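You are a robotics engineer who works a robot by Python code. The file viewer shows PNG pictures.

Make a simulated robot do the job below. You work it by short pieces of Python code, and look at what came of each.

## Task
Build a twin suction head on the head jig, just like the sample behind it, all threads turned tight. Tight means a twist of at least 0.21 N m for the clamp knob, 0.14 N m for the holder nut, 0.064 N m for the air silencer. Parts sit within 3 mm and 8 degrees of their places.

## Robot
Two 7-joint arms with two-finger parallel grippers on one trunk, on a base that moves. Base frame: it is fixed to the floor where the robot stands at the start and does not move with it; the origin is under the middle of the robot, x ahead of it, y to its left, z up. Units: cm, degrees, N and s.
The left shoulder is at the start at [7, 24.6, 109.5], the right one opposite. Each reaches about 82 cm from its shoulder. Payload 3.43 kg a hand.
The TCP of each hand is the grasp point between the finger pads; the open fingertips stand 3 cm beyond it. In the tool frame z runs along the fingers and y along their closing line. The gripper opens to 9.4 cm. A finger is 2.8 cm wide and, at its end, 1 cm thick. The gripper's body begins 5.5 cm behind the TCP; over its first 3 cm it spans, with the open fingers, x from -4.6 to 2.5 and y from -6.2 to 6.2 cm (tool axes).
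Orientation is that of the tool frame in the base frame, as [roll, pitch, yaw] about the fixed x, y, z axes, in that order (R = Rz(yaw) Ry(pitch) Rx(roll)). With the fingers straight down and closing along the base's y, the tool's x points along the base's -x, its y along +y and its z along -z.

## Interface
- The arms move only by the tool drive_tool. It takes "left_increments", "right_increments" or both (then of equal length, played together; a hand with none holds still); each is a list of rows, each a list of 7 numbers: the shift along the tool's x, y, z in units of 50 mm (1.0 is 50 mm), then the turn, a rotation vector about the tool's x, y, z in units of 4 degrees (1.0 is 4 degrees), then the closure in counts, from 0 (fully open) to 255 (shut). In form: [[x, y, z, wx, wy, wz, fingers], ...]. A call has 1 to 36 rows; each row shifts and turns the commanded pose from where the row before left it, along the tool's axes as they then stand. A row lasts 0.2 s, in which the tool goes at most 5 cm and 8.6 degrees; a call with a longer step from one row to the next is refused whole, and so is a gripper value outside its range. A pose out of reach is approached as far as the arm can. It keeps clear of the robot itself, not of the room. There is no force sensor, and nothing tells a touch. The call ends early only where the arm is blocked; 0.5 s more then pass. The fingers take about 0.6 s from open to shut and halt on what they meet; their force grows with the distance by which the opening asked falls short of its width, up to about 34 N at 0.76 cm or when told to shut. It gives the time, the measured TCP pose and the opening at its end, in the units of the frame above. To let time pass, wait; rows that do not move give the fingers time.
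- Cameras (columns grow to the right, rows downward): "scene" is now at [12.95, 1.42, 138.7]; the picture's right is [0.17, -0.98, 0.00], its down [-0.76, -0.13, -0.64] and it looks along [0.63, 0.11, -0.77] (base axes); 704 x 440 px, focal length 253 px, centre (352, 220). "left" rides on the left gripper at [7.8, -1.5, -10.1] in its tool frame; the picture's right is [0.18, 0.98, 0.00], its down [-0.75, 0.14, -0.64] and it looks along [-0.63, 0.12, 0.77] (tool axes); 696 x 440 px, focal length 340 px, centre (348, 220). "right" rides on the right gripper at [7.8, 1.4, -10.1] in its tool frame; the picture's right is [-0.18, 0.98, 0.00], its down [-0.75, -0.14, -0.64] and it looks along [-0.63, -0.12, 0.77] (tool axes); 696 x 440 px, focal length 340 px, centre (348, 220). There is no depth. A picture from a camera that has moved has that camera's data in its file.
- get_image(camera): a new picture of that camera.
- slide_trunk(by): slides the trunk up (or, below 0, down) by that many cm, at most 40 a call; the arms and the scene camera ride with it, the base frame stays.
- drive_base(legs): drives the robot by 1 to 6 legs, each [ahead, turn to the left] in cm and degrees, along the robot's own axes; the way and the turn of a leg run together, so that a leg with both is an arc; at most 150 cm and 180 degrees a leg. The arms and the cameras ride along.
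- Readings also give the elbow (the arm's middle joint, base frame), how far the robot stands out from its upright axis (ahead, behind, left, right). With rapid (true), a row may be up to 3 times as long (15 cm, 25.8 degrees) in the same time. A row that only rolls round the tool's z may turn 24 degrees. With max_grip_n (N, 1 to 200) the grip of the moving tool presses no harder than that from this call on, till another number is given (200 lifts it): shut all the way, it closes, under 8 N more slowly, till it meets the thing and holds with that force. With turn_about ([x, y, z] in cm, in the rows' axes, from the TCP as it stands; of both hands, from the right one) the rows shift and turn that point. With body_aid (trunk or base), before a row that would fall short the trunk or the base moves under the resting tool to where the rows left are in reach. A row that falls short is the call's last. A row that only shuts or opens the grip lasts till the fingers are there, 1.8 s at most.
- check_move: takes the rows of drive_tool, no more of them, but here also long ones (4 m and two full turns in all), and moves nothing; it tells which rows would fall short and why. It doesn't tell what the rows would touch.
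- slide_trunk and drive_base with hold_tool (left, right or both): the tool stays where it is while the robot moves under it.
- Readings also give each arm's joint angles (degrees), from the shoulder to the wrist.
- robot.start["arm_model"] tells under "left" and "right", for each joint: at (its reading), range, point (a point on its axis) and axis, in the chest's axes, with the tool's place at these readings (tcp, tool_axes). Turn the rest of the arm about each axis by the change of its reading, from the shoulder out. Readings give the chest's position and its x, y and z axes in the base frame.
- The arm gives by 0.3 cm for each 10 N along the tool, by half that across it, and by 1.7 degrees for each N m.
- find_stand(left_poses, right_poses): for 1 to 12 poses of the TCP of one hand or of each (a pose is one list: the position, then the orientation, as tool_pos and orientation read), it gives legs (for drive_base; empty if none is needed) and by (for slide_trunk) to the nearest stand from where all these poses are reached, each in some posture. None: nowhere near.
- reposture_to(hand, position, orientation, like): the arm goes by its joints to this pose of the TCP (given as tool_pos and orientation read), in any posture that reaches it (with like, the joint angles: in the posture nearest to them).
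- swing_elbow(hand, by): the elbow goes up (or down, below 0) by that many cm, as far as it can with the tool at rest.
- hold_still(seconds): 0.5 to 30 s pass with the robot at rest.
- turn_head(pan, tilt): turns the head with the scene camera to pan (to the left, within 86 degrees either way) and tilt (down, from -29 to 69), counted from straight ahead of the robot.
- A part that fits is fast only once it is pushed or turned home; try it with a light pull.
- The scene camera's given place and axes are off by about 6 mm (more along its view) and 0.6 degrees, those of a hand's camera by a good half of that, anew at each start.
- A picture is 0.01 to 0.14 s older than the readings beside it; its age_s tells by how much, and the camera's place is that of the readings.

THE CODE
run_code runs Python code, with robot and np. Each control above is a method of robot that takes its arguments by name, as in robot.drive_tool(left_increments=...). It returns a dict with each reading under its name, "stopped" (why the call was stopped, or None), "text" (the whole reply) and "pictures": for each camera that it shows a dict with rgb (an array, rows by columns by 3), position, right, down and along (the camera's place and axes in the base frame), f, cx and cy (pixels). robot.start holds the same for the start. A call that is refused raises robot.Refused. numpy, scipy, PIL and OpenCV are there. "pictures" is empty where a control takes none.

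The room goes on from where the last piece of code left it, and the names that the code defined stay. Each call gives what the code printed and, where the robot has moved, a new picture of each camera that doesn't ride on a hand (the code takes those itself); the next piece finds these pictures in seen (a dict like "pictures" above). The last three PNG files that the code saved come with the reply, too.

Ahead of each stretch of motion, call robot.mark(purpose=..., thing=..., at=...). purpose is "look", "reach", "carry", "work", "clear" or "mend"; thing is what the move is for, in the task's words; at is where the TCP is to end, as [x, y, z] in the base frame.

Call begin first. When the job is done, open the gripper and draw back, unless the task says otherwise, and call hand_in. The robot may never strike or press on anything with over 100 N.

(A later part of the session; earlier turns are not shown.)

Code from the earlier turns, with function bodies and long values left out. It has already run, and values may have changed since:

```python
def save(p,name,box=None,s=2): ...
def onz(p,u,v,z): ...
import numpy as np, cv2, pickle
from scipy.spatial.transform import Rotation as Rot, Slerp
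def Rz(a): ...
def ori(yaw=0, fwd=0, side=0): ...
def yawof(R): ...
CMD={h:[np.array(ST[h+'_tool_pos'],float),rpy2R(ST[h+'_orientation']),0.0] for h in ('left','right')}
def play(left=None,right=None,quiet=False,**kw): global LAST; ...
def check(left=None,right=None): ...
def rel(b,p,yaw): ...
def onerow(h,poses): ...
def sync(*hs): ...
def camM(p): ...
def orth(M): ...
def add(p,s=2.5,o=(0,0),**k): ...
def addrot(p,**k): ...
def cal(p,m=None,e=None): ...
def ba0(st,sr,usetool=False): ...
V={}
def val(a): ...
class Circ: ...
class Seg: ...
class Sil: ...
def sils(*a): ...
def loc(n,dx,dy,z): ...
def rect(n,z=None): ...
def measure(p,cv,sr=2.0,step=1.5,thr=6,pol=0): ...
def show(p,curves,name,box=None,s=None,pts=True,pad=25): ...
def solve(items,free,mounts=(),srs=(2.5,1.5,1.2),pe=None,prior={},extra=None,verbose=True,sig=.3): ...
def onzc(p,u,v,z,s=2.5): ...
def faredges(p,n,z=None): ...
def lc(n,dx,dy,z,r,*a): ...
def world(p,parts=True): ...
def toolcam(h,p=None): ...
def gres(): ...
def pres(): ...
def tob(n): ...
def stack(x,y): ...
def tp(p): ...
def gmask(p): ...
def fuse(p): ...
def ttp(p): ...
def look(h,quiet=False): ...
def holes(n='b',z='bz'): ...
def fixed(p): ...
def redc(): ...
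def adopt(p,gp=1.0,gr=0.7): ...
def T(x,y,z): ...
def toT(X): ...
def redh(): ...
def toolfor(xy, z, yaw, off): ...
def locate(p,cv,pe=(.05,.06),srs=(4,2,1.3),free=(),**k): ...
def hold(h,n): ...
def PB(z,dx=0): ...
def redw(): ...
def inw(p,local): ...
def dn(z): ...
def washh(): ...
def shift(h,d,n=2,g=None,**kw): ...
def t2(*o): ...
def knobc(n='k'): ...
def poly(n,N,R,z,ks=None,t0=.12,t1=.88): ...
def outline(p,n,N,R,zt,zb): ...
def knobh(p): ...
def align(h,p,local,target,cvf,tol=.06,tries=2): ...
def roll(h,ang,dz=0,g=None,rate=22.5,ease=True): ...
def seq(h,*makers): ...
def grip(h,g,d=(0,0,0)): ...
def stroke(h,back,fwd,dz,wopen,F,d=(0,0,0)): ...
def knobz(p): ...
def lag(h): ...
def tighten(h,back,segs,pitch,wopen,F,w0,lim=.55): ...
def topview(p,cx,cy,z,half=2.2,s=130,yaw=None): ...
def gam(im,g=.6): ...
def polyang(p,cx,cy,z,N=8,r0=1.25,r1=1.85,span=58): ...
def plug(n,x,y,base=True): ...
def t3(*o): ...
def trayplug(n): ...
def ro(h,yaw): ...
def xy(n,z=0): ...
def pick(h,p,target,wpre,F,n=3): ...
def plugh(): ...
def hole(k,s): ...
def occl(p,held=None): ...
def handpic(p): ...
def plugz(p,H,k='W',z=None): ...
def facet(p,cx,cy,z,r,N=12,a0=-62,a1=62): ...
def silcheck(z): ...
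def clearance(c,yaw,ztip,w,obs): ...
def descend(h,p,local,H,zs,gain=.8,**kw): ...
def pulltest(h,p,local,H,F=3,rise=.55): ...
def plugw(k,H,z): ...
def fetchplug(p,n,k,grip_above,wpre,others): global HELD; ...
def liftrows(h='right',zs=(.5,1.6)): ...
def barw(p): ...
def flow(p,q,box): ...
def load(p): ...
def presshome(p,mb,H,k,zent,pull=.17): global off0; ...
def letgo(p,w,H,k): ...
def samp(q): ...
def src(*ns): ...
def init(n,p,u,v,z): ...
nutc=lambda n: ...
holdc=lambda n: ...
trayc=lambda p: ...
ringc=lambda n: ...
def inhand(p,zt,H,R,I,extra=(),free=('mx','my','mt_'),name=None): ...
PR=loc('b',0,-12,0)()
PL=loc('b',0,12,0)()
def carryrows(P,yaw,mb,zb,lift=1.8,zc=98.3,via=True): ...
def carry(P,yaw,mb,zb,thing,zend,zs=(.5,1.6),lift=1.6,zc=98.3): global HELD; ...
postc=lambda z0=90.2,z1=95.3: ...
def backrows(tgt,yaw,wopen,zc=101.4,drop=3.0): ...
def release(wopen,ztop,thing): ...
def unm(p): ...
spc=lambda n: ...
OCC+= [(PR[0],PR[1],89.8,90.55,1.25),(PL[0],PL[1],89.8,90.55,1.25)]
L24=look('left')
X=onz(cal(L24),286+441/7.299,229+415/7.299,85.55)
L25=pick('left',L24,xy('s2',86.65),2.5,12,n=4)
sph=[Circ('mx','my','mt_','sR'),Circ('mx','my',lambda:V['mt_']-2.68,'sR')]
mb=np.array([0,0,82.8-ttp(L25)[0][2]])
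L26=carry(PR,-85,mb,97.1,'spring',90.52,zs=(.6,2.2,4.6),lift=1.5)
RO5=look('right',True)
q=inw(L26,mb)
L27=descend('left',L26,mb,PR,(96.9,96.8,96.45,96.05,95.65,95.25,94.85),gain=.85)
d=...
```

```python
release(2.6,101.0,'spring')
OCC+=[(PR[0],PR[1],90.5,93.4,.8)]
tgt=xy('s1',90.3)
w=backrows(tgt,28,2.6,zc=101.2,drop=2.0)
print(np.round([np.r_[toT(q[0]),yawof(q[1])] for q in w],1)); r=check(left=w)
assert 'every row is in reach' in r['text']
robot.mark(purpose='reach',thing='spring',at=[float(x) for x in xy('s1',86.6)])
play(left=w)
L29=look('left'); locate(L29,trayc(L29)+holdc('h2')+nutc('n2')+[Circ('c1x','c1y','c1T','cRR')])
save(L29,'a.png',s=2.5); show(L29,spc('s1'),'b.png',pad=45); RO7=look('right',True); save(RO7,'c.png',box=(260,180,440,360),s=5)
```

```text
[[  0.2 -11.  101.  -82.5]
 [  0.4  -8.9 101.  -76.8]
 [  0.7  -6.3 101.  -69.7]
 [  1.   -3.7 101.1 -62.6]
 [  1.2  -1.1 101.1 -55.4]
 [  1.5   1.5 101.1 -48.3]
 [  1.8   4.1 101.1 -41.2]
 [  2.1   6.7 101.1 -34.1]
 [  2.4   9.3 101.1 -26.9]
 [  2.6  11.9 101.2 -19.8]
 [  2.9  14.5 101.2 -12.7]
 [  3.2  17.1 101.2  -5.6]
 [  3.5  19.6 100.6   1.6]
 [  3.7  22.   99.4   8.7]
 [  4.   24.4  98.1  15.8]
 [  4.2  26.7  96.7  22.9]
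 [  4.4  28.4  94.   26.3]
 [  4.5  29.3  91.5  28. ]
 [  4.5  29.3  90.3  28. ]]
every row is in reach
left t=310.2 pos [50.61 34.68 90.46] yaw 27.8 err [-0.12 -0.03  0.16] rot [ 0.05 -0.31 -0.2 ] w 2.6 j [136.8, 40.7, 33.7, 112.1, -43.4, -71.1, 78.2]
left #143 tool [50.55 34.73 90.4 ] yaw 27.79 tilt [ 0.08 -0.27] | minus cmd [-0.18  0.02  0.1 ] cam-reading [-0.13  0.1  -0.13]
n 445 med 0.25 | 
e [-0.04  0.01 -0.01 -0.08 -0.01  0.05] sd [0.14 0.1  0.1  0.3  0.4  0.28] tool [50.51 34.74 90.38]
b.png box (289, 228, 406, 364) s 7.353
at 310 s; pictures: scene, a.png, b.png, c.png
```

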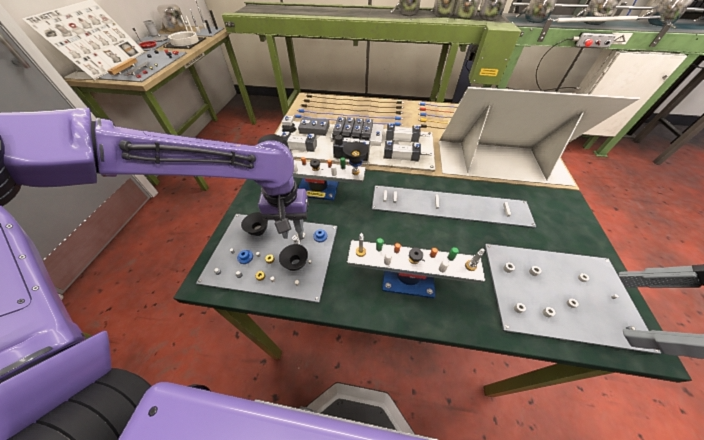

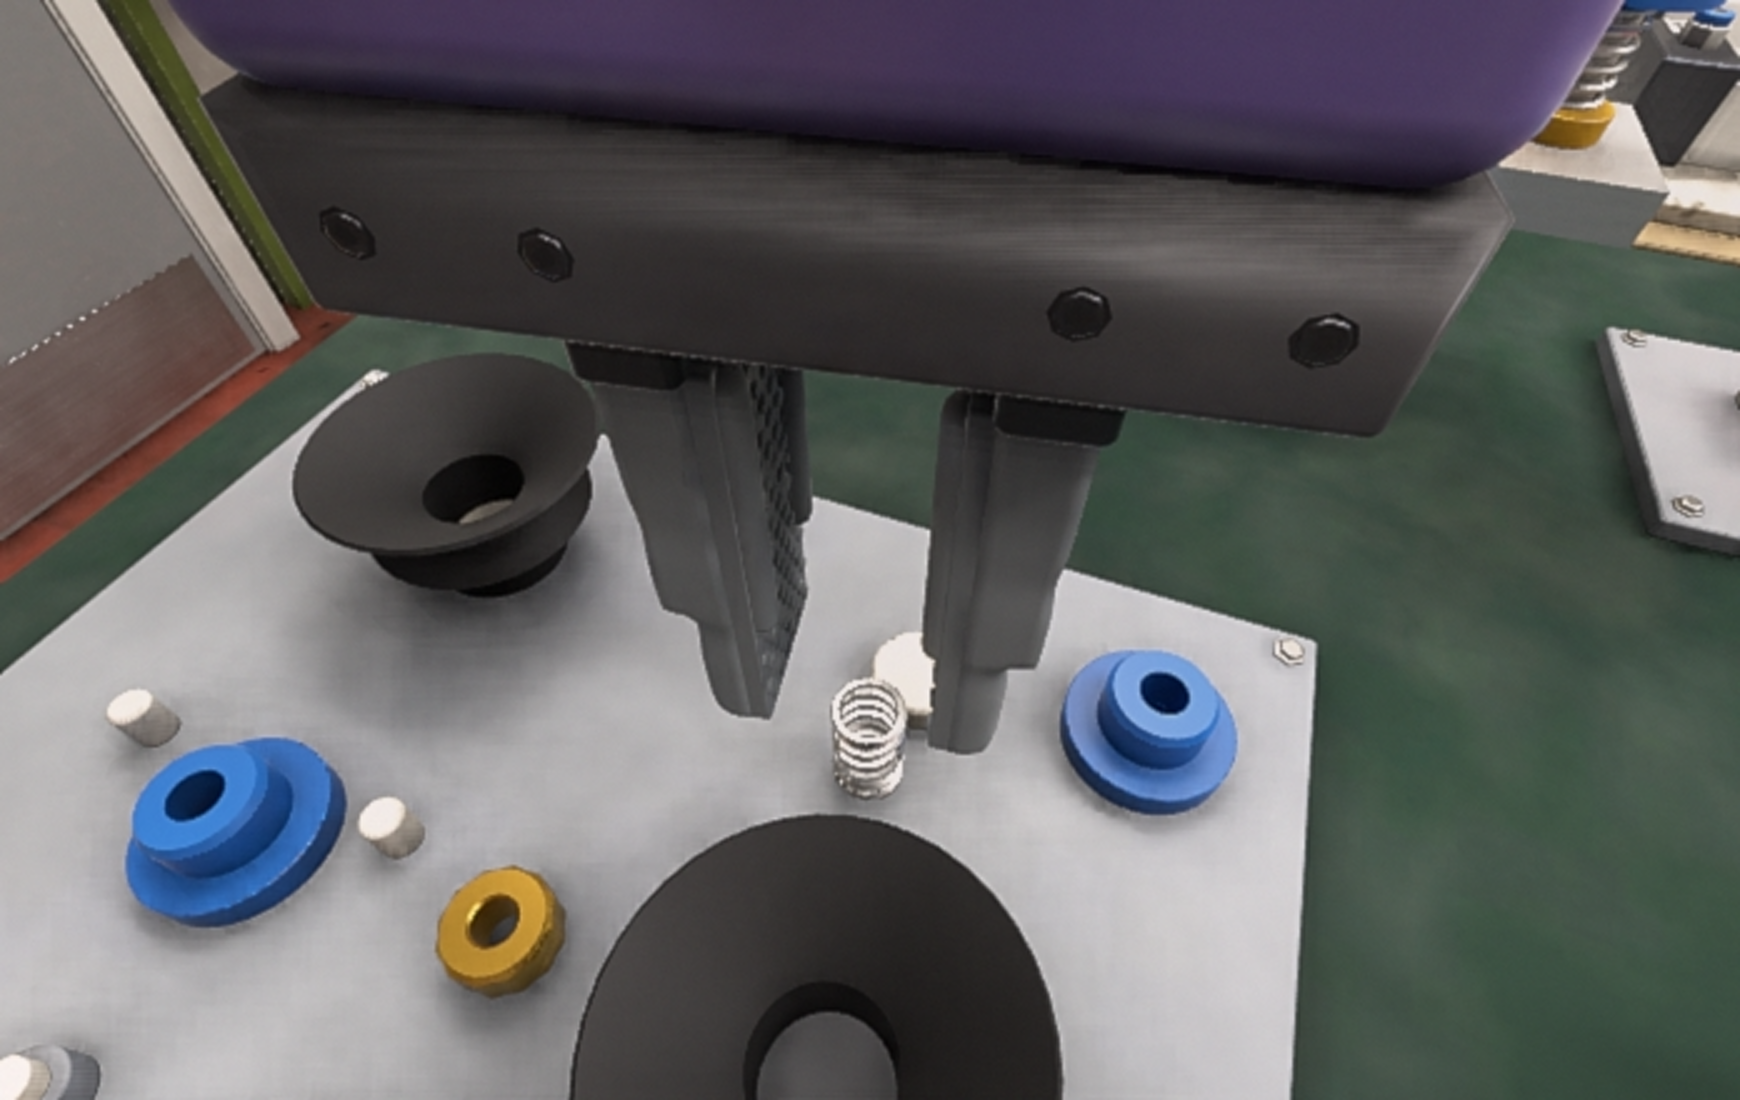

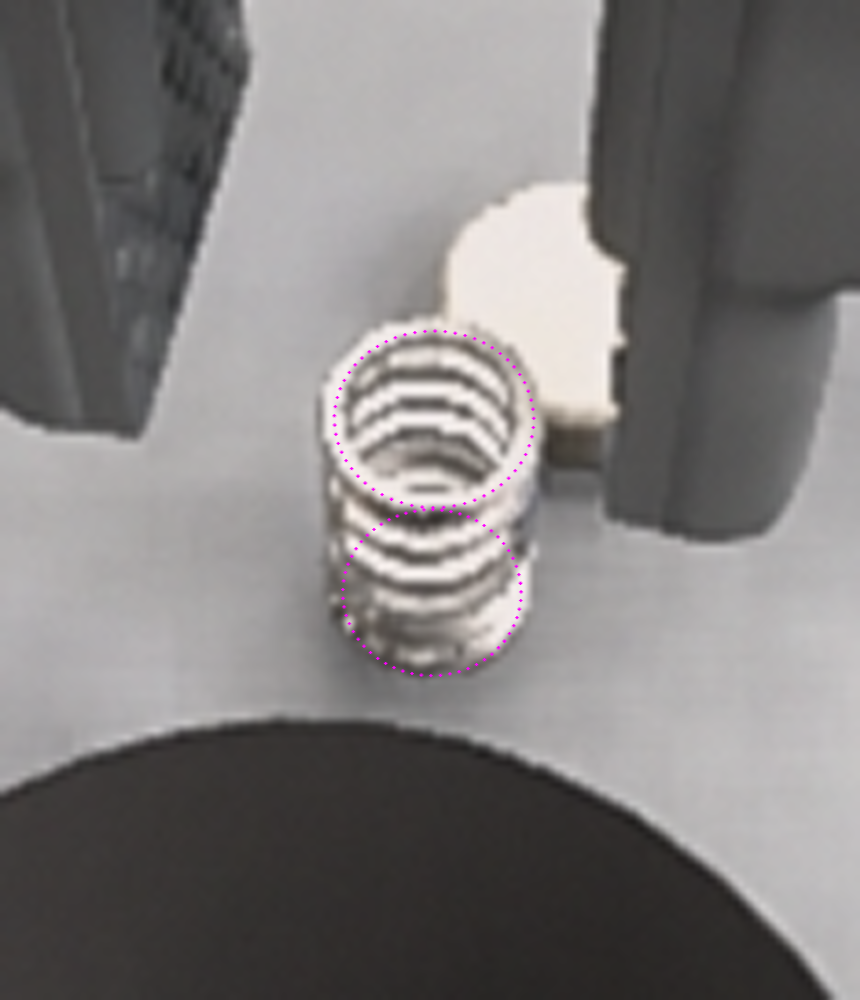

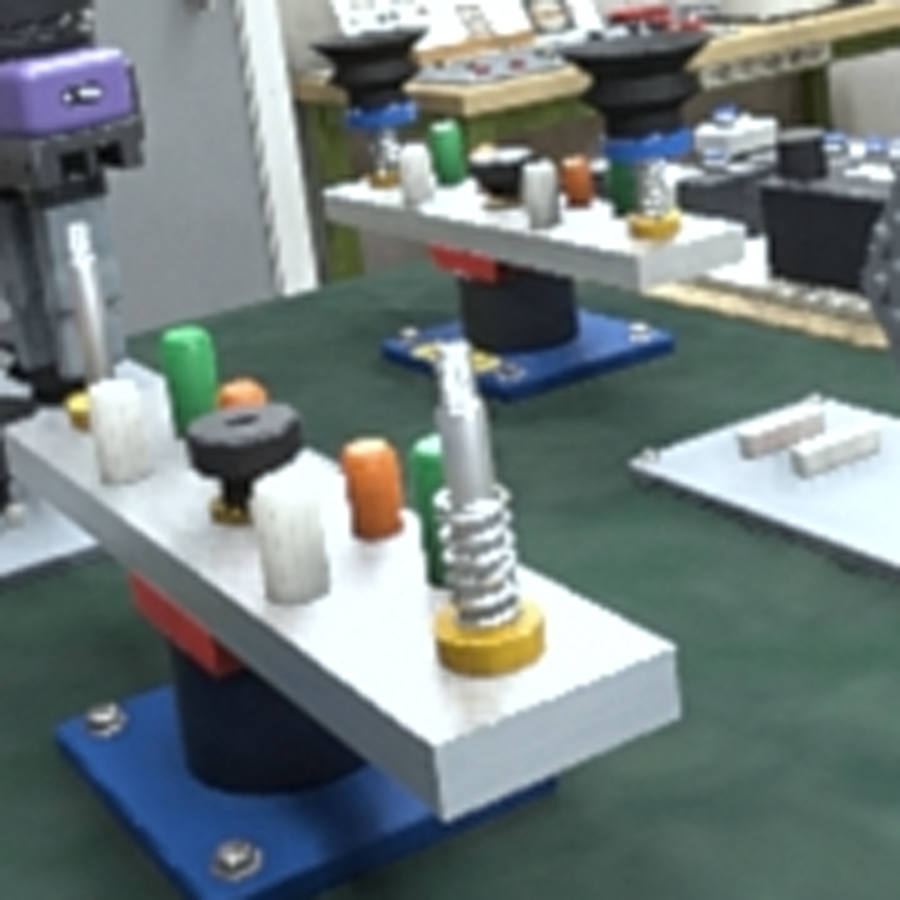

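```python
X=onz(cal(L29),289+430/7.353,228+412/7.353,85.55); print(X,xy('s1',0)); V['s1x'],V['s1y']=X[:2]
L30=pick('left',L29,xy('s1',86.7),2.5,12,n=4)
locate(L30,trayc(L30)+holdc('h2')+nutc('n2')+[Circ('c1x','c1y','c1T','cRR')])
assert 1.35<L30['w']<1.6
mb=np.array([0,0,82.8-ttp(L30)[0][2]]); print(mb, Rz(-28)@(xy('s1',0)-ttp(L30)[0]))
V.update(mx=0.,my=0.,mt_=85.55-ttp(L30)[0][2])
show(handpic(L30),sph,'c.png',pad=45)
L31=carry(PL,-25,mb,97.1,'spring',90.52,zs=(.6,2.2,4.6),lift=1.5)
HELD=(mb[2],mb[2]+2.9,.8)
locate(L31,barw(L31)); print('to go',PL-inw(L31,mb))
RO8=look('right',True); locate(RO8,rect('b')+faredges(RO8,'bt','rtz'),pe=(.08,.1))
q=inw(L31,mb); V.update(Px=PL[0],Py=PL[1],pr=.48)
show(handpic(L31),sph,'a.png',pad=45); show(RO8,postc()+sils(q[0],q[1],q[2],q[2]+2.8,.75)+[Circ(q[0],q[1],q[2],.72)],'b.png',pad=25);
```

```text
[50.72 34.74 85.55] [50.73 34.71  0.  ]
left t=312.6 pos [50.98 34.61 86.71] yaw 27.8 err [ 0.03 -0.1   0.09] rot [ 0.14 -0.04 -0.2 ] w 1.51 j [130.6, 39.6, 34.1, 110.5, -48.7, -66.7, 78.4]
left #145 tool [50.93 34.68 86.67] yaw 27.79 tilt [ 0.15 -0.11] | minus cmd [-0.02 -0.04  0.05] cam-reading [-0.1   0.13 -0.09]
n 430 med 0.29 | 
e [ 0.    0.02 -0.07 -0.12 -0.02 -0.02] sd [0.09 0.07 0.08 0.24 0.34 0.25] tool [50.94 34.67 86.59]
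[ 0.    0.   -3.79] [ -0.16   0.16 -86.59]
c.png box (283, 183, 406, 333) s 6.667
left t=316.2 pos [ 51.64  16.73 100.94] yaw -25.2 err [ 0.02 -0.09  0.05] rot [ 0.14 -0.18 -0.2 ] w 1.51 j [133.7, 23.5, 61.1, 106.3, -27.7, -87.6, 51.2]
left #146 tool [ 51.63  16.78 100.9 ] yaw -25.15 tilt [ 0.15 -0.21] | minus cmd [ 0.01 -0.03  0.  ] cam-reading [-0.01  0.1  -0.08]
n 250 med 0.14 | 
e [-0.02 -0.04  0.05  0.02  0.05  0.01] sd [0.2  0.17 0.21 0.41 0.51 0.36] tool [ 51.61  16.74 100.94]
to go [  0.     0.06 -97.14]
n 210 med 0.12 | 
e [ 0.04  0.04 -0.03 -0.03  0.08 -0.04] sd [0.51 0.56 0.45 0.38 0.38 0.6 ] tool [ 53.82 -27.36 103.13]
a.png box (283, 183, 406, 333) s 6.667
b.png box (241, 178, 309, 289) s 9.009
at 316 s; pictures: scene, c.png, a.png, b.png
```

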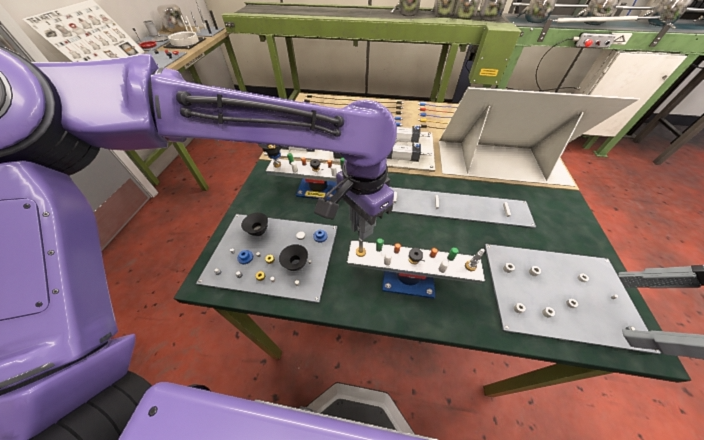

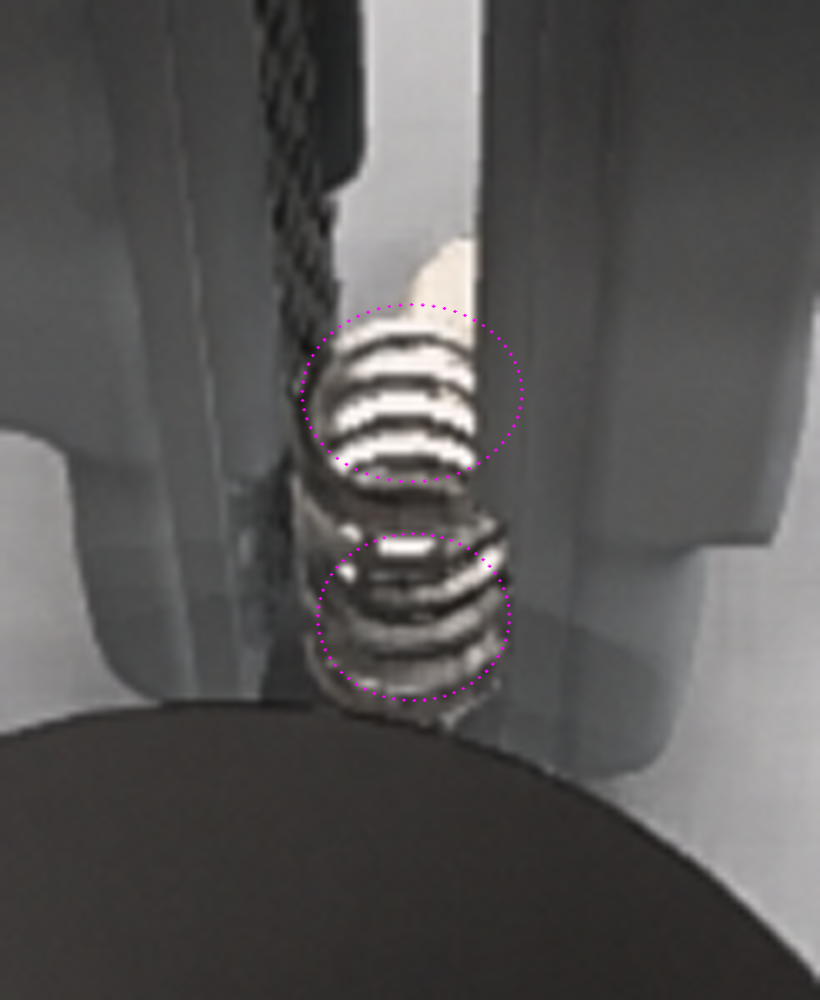

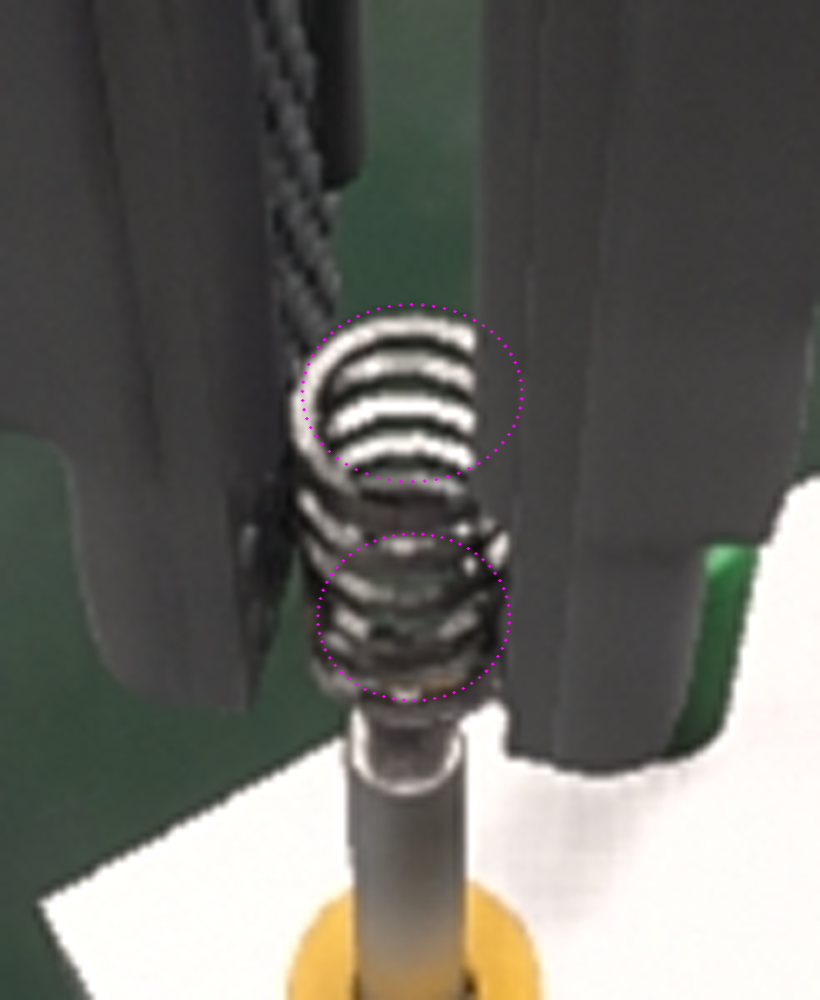

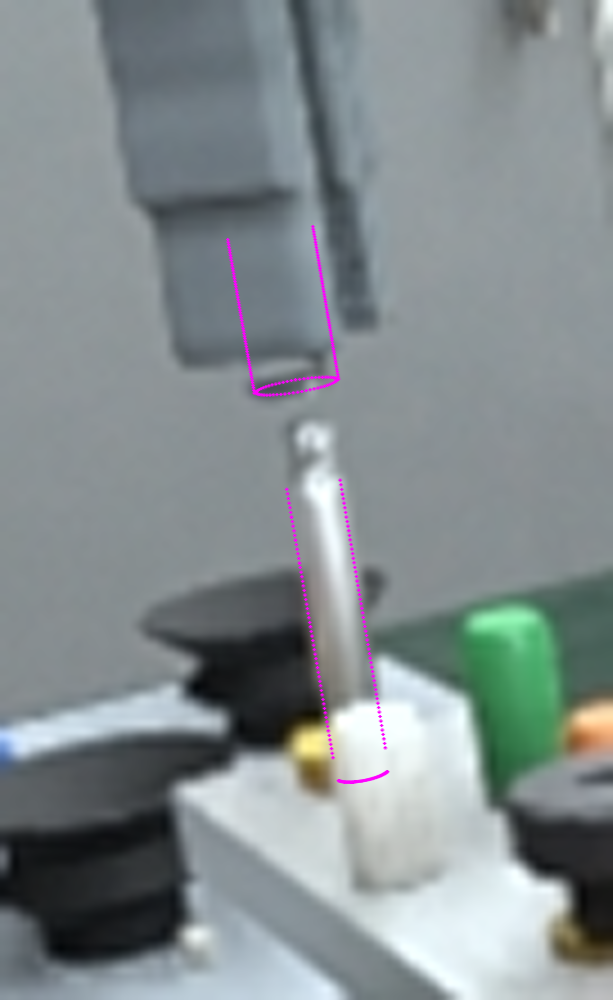

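```python
mb[:2]=(-.14,.03); V.update(mx=mb[0],my=mb[1]); show(handpic(L31),sph,'c.png',pad=45)
off0=ttp(L31)[0]-CMD['left'][0]
L32=descend('left',L31,mb,PL,(97.0,96.8,96.45,96.05,95.65,95.25,94.85),gain=.85); d=load(L32)
show(handpic(L32),sph,'a.png',pad=45)
if d[2]<.22:
    L33=descend('left',L32,mb,PL,(94.2,93.2,92.2,91.3,90.8,90.55,90.47),gain=.5); d=load(L33)
    save(L33,'b.png',s=2.5)
```

```text
c.png box (281, 186, 404, 335) s 6.711
e [ 0.06 -0.13  0.02  0.03  0.03  0.01] sd [0.19 0.15 0.2  0.4  0.52 0.38] tool [51.67 16.77 98.71]
aim 94.85 is 94.91 off [-0.05  0.06] w 1.51
   load N [-3.  3.  2.]
a.png box (281, 186, 404, 335) s 6.711
e [-0.02 -0.05 -0.01  0.06  0.05  0.03] sd [0.16 0.12 0.16 0.36 0.53 0.37] tool [51.7  16.74 94.43]
aim 90.47 is 90.64 off [-0.01  0.03] w 1.51
   load N [-2.  3.  8.]
at 320 s; pictures: scene, c.png, a.png, b.png
```

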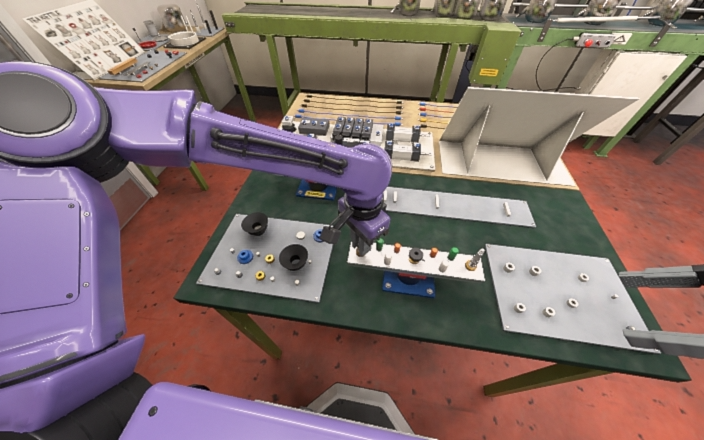

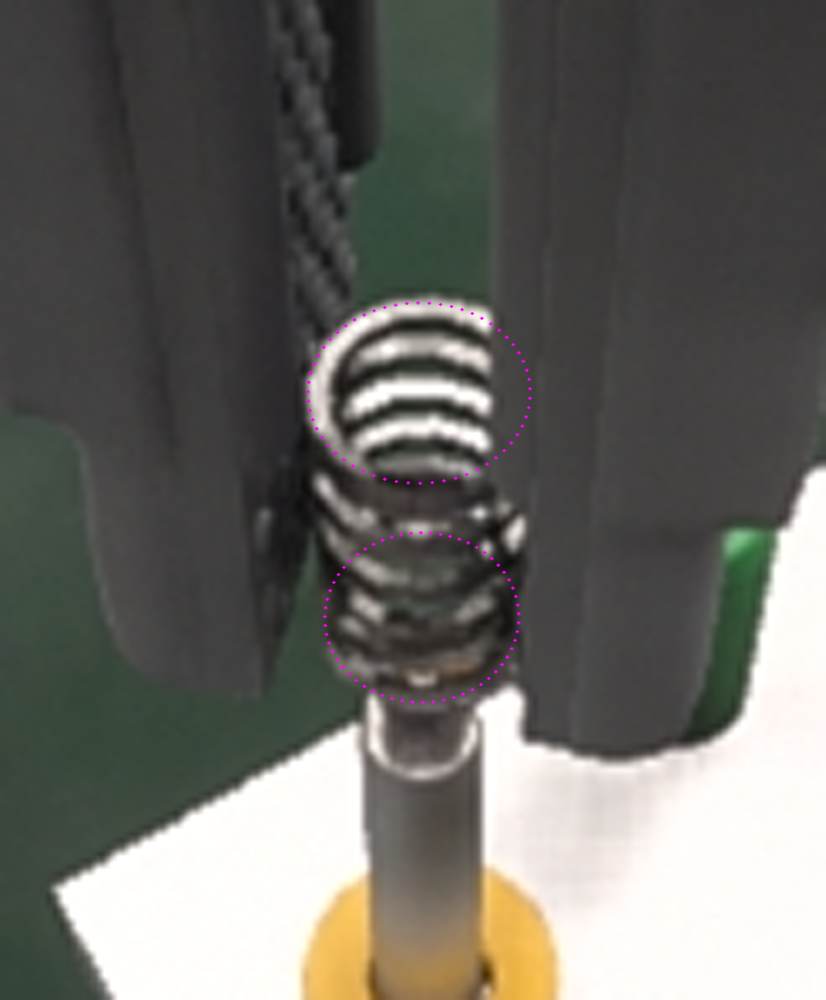

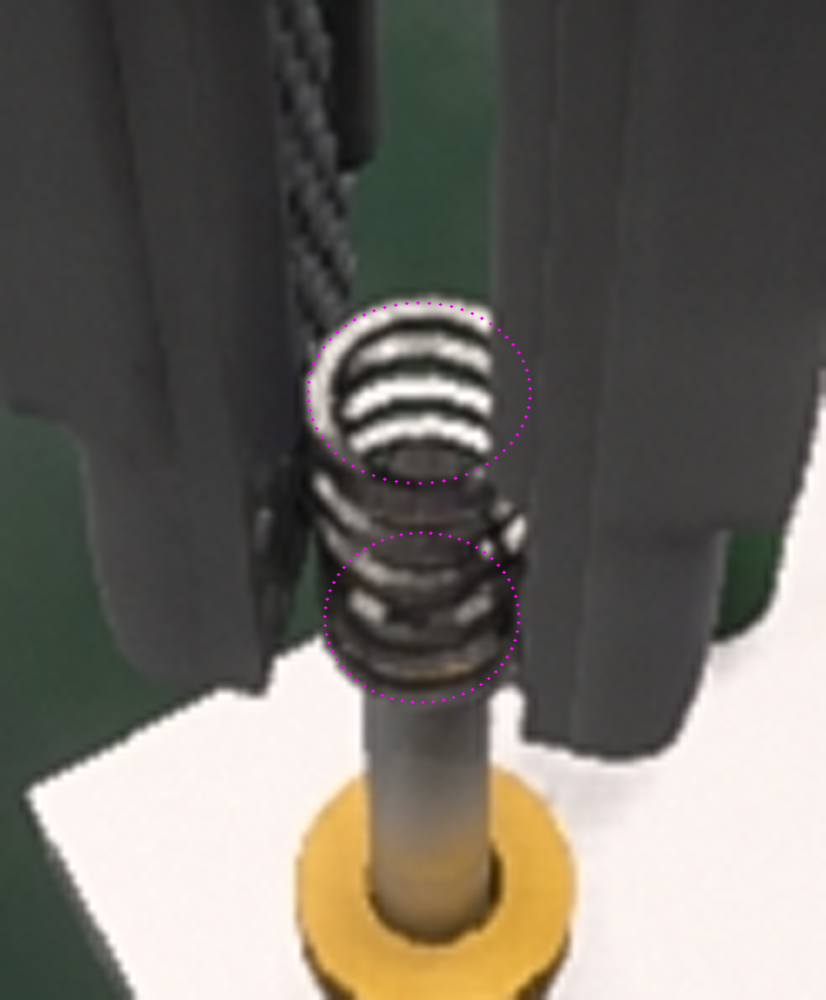

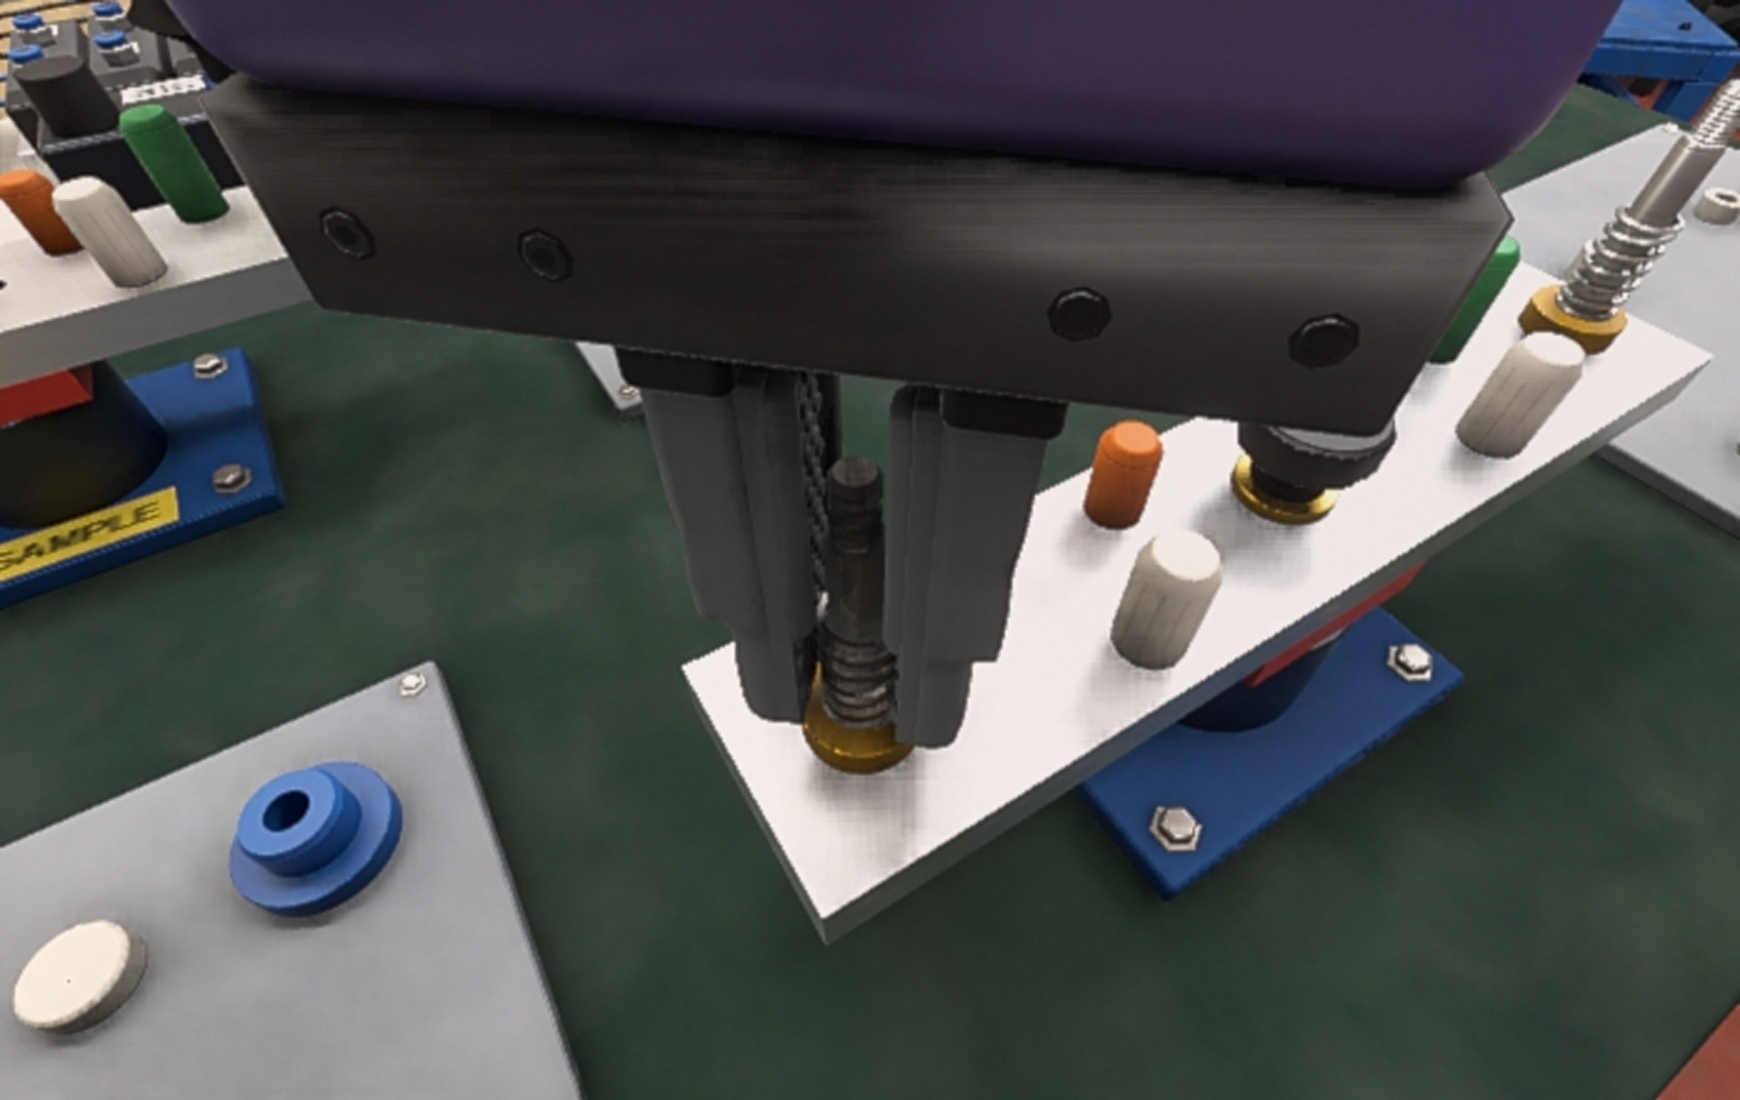

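```python
release(2.8,100.6,'spring')
OCC+=[(PL[0],PL[1],90.5,93.4,.8)]
tgt=xy('h2',86.8)
w=seq('left',lambda:backrows(tgt,-45,3.4,zc=100.2,drop=3.0),lambda:hold('left',1))
print(np.round([np.r_[toT(q[0]),yawof(q[1])] for q in w],1)); r=check(left=w)
assert 'every row is in reach' in r['text']
robot.mark(purpose='reach',thing='blue holder',at=[float(x) for x in tgt])
play(left=w)
L34=look('left'); locate(L34,trayc(L34)+holdc('h2')+[Circ('c1x','c1y','c1T','cRR')]); print('to go',xy('h2',86.65)-ttp(L34)[0])
save(L34,'a.png',s=2.5); show(L34,holdc('h2'),'b.png',pad=30); RO9=look('right',True); save(RO9,'c.png',box=(260,180,440,360),s=5)
```

```text
[[  0.7  12.9 100.5 -26.6]
 [  2.1  15.  100.4 -30.2]
 [  3.8  17.7 100.2 -34.8]
 [  5.1  19.8  98.6 -38.5]
 [  6.3  21.6  96.2 -41.9]
 [  7.1  22.9  93.5 -44. ]
 [  7.5  23.6  90.4 -44.8]
 [  7.6  23.8  87.9 -45. ]
 [  7.6  23.8  86.8 -45. ]
 [  7.6  23.8  86.8 -45. ]]
every row is in reach
left t=323.4 pos [55.39 30.27 86.84] yaw -45.1 err [ 0.03 -0.06  0.04] rot [-0.   -0.14 -0.1 ] w 3.39 j [112.9, 38.3, 55.7, 101.3, -52.5, -80.4, 16.4]
left #150 tool [55.43 30.31 86.88] yaw -45.11 tilt [ 0.  -0.2] | minus cmd [ 0.07 -0.02  0.08] cam-reading [0.07 0.09 0.08]
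n 300 med 0.23 | 
e [ 0.07  0.02 -0.07  0.08 -0.03 -0.05] sd [0.11 0.13 0.12 0.41 0.47 0.37] tool [55.5  30.34 86.81]
to go [-0.14 -0.01 -0.16]
b.png box (276, 206, 417, 347) s 7.092
at 323 s; pictures: scene, a.png, b.png, c.png
```

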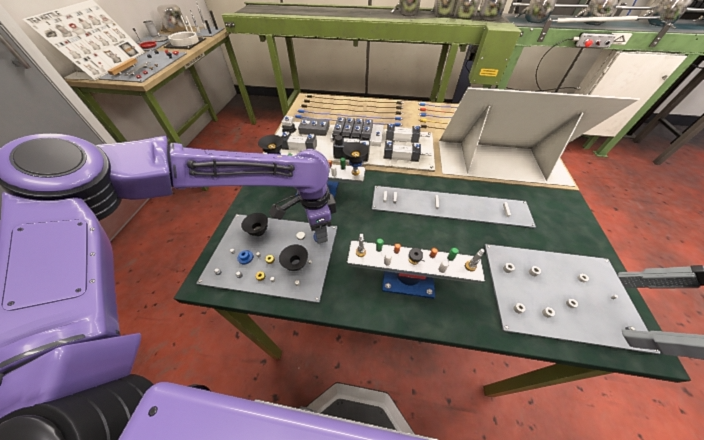

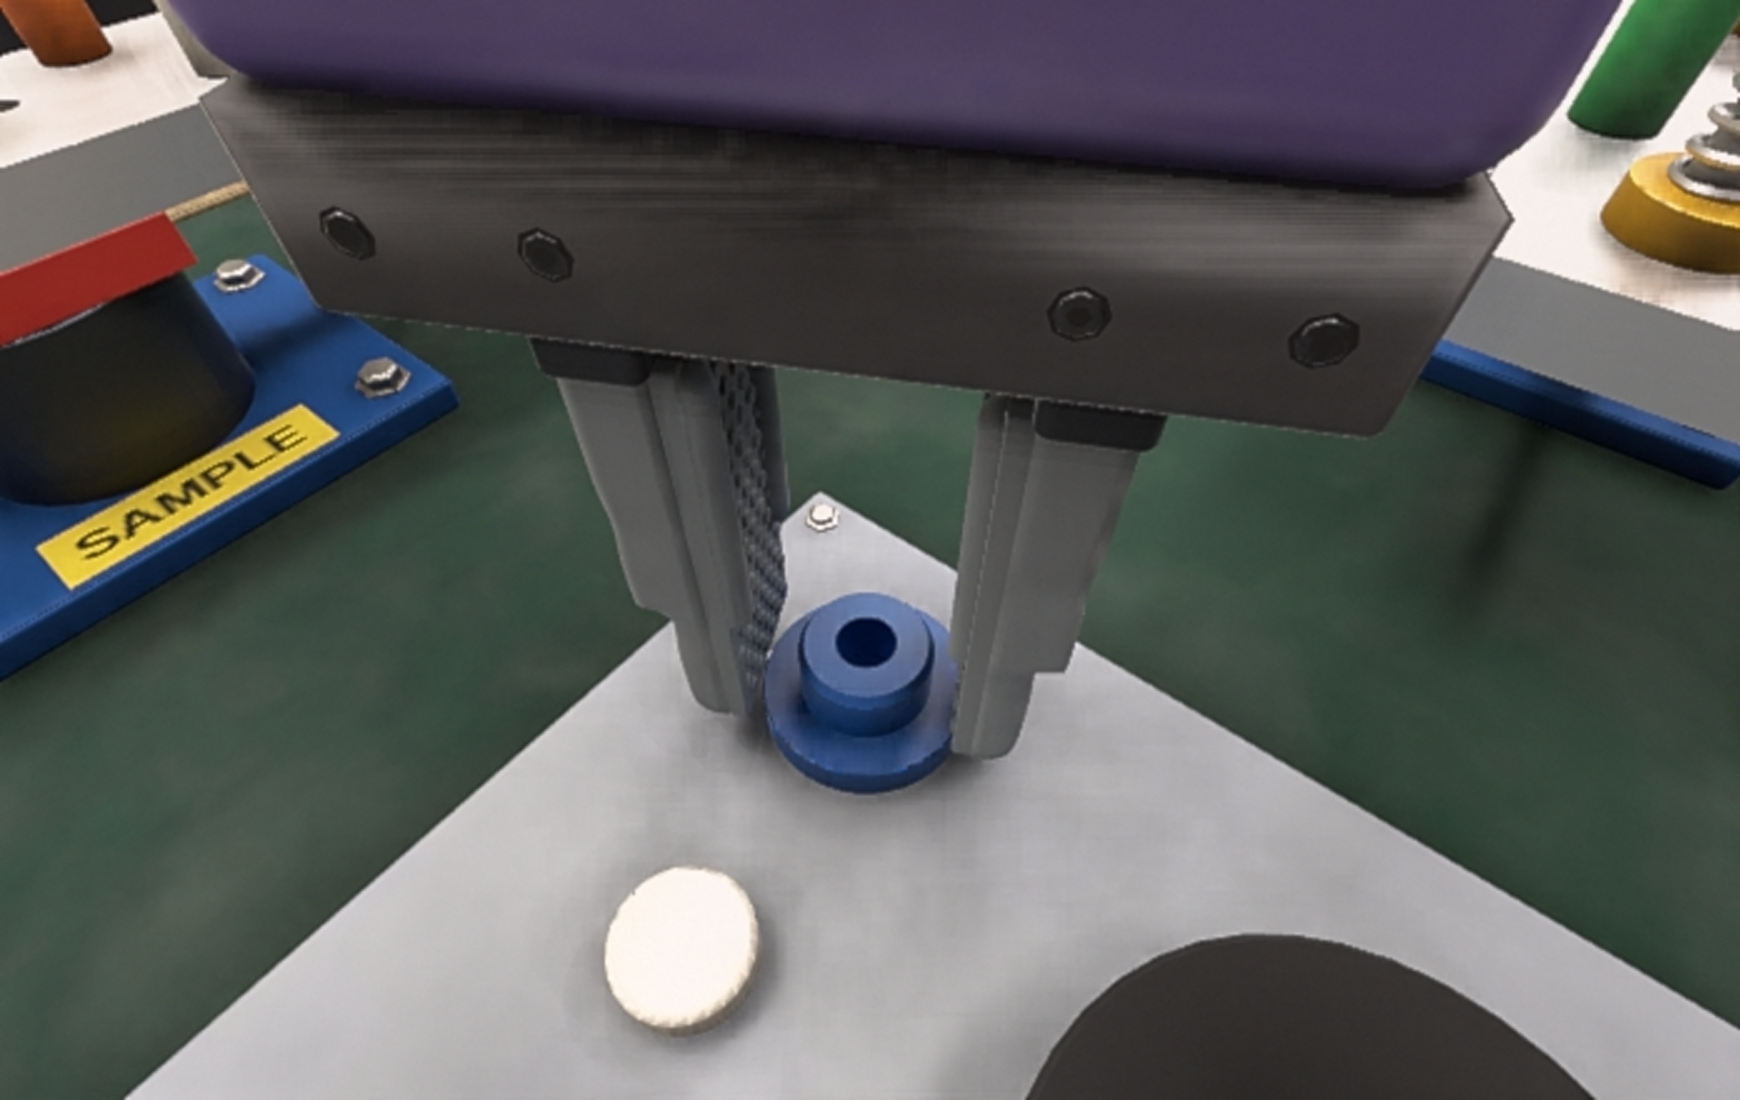

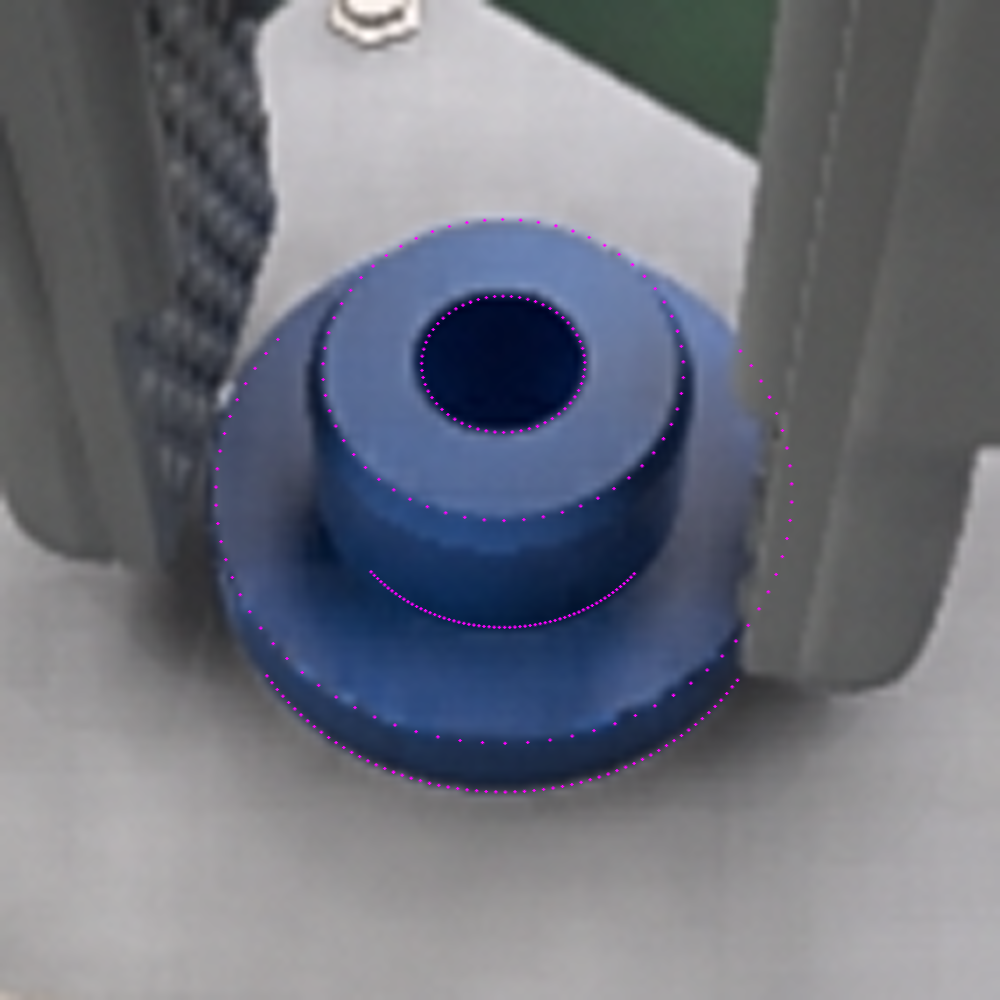

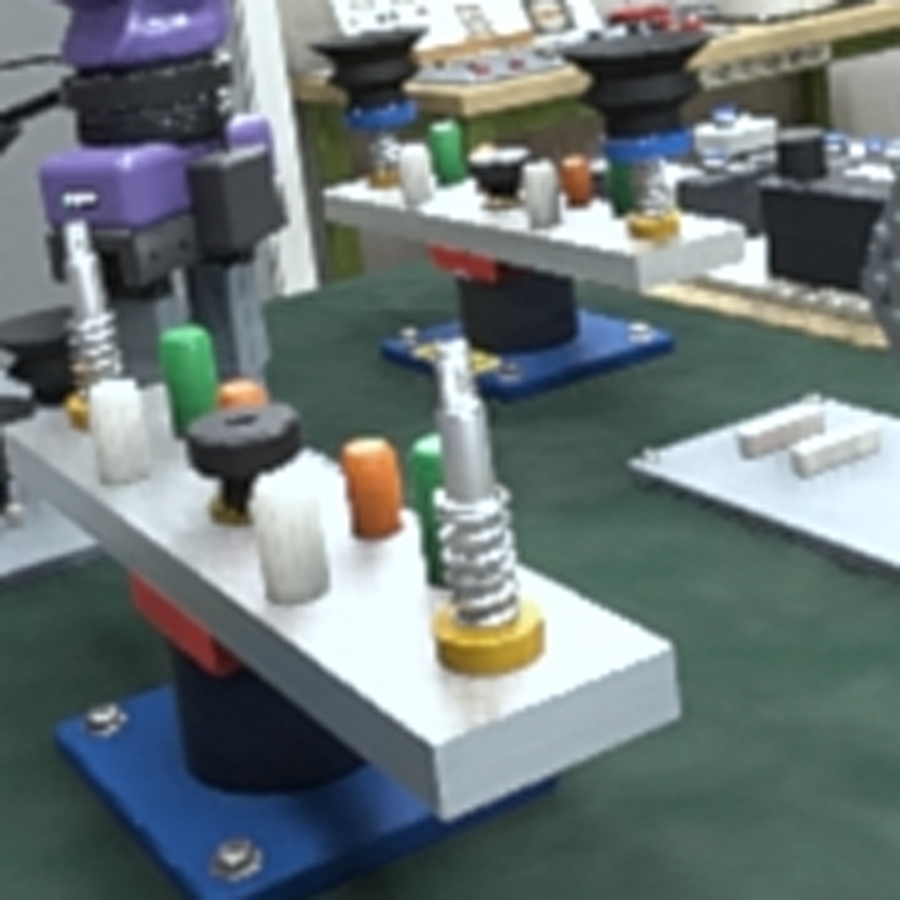

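```python
play(left=grip('left',255,(xy('h2',86.68)-ttp(L34)[0])),max_grip_n=20)
L35=look('left'); locate(L35,trayc(L35)+[Circ('c1x','c1y','c1T','cRR')])
def holdin(p,zt,name=None):
    q=handpic(p); V.update(mx=0.,my=0.,mt_=zt,fx_=0.,fy_=0.)
    cv=[Circ('mx','my','mt_',1.1,-50,50),Circ('mx','my','mt_',1.1,135,225),Circ('mx','my','mt_',.51),Circ('fx_','fy_',lambda:V['mt_']-1.3,1.87,-35,35),Circ('fx_','fy_',lambda:V['mt_']-1.98,1.87,-35,35)]
    solve([(q,c) for c in cv],['mx','my','mt_','fx_','fy_'],srs=(4,2,1.2),prior={'mt_':(zt,.03)},extra=lambda:[(V['fy_']-V['my'])/.02])
    if name: show(q,cv,name,pad=45)
    return np.array([V['fx_'],V['fy_'],V['mt_']-1.98])
mb=holdin(L35,84.78-ttp(L35)[0][2]); print(mb)
assert 2.1<L35['w']<2.45
L36=carry(PR,-72,mb,97.1,'blue holder',93.4,zs=(.8,),lift=2.5)
HELD=(mb[2],mb[2]+2,1.9)
mb2=holdin(L36,mb[2]+1.98,'a.png'); print(mb,mb2); mb=mb2
locate(L36,barw(L36)); print('to go',PR-inw(L36,mb), 'tilt',Rot.from_matrix(ttp(L36)[1]@ori(yawof(ttp(L36)[1])).T).as_rotvec(degrees=True))
RO10=look('right',True); locate(RO10,rect('b')+faredges(RO10,'bt','rtz'),pe=(.08,.1))
q=inw(L36,mb); V.update(Px=PR[0],Py=PR[1],pr=.48)
show(RO10,postc()+sils(q[0],q[1],q[2],q[2]+.7,1.87)+[Circ(q[0],q[1],q[2],1.87,-90,90)],'b.png',pad=25);
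```

```text
left t=324.3 pos [55.25 30.12 86.75] yaw -45.1 err [ 0.03 -0.21  0.08] rot [-0.   -0.14 -0.1 ] w 2.34 j [113.0, 38.4, 55.6, 101.8, -52.8, -80.2, 16.7]
left #152 tool [55.24 30.18 86.73] yaw -45.08 tilt [ 0.02 -0.19] | minus cmd [ 0.01 -0.15  0.06] cam-reading [-0.03  0.12 -0.04]
n 93 med 0.08 | 
e [ 0.07  0.05 -0.03  0.06 -0.02 -0.03] sd [0.11 0.15 0.14 0.42 0.51 0.48] tool [55.3  30.23 86.7 ]
n 156 med 0.22 | mx=-0.046(0.018) my=-0.023(0.008) mt_=-1.943(0.027) fx_=-0.069(0.013) fy_=-0.030(0.012)
[-0.07 -0.03 -3.92]
left t=328.1 pos [ 58.62  -6.22 100.97] yaw -71.9 err [-0.19 -0.06 -0.05] rot [-0.13  0.06  0.1 ] w 2.33 j [116.9, -20.4, 76.0, 55.9, -23.5, -103.8, 16.4]
left #153 tool [ 58.65  -6.24 101.03] yaw -71.87 tilt [-0.16 -0.05] | minus cmd [-0.16 -0.08  0.  ] cam-reading [ 0.06 -0.03  0.12]
n 147 med 0.21 | mx=-0.037(0.018) my=-0.016(0.008) mt_=-1.963(0.027) fx_=-0.061(0.013) fy_=-0.019(0.012)
a.png box (275, 189, 414, 360) s 5.848
[-0.07 -0.03 -3.92] [-0.06 -0.02 -3.94]
n 77 med 0.22 | 
e [ 0.1  -0.06  0.01 -0.03 -0.03 -0.03] sd [0.21 0.2  0.27 0.51 0.53 0.53] tool [ 58.75  -6.3  101.05]
to go [  0.03   0.17 -97.1 ] tilt [-0.19 -0.09  0.  ]
n 218 med 0.12 | 
e [ 0.04  0.07  0.05  0.02  0.06 -0.05] sd [0.5  0.56 0.45 0.38 0.38 0.6 ] tool [ 53.87 -27.35 103.13]
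b.png box (305, 210, 393, 337) s 7.874
at 328 s; pictures: scene, a.png, b.png
```

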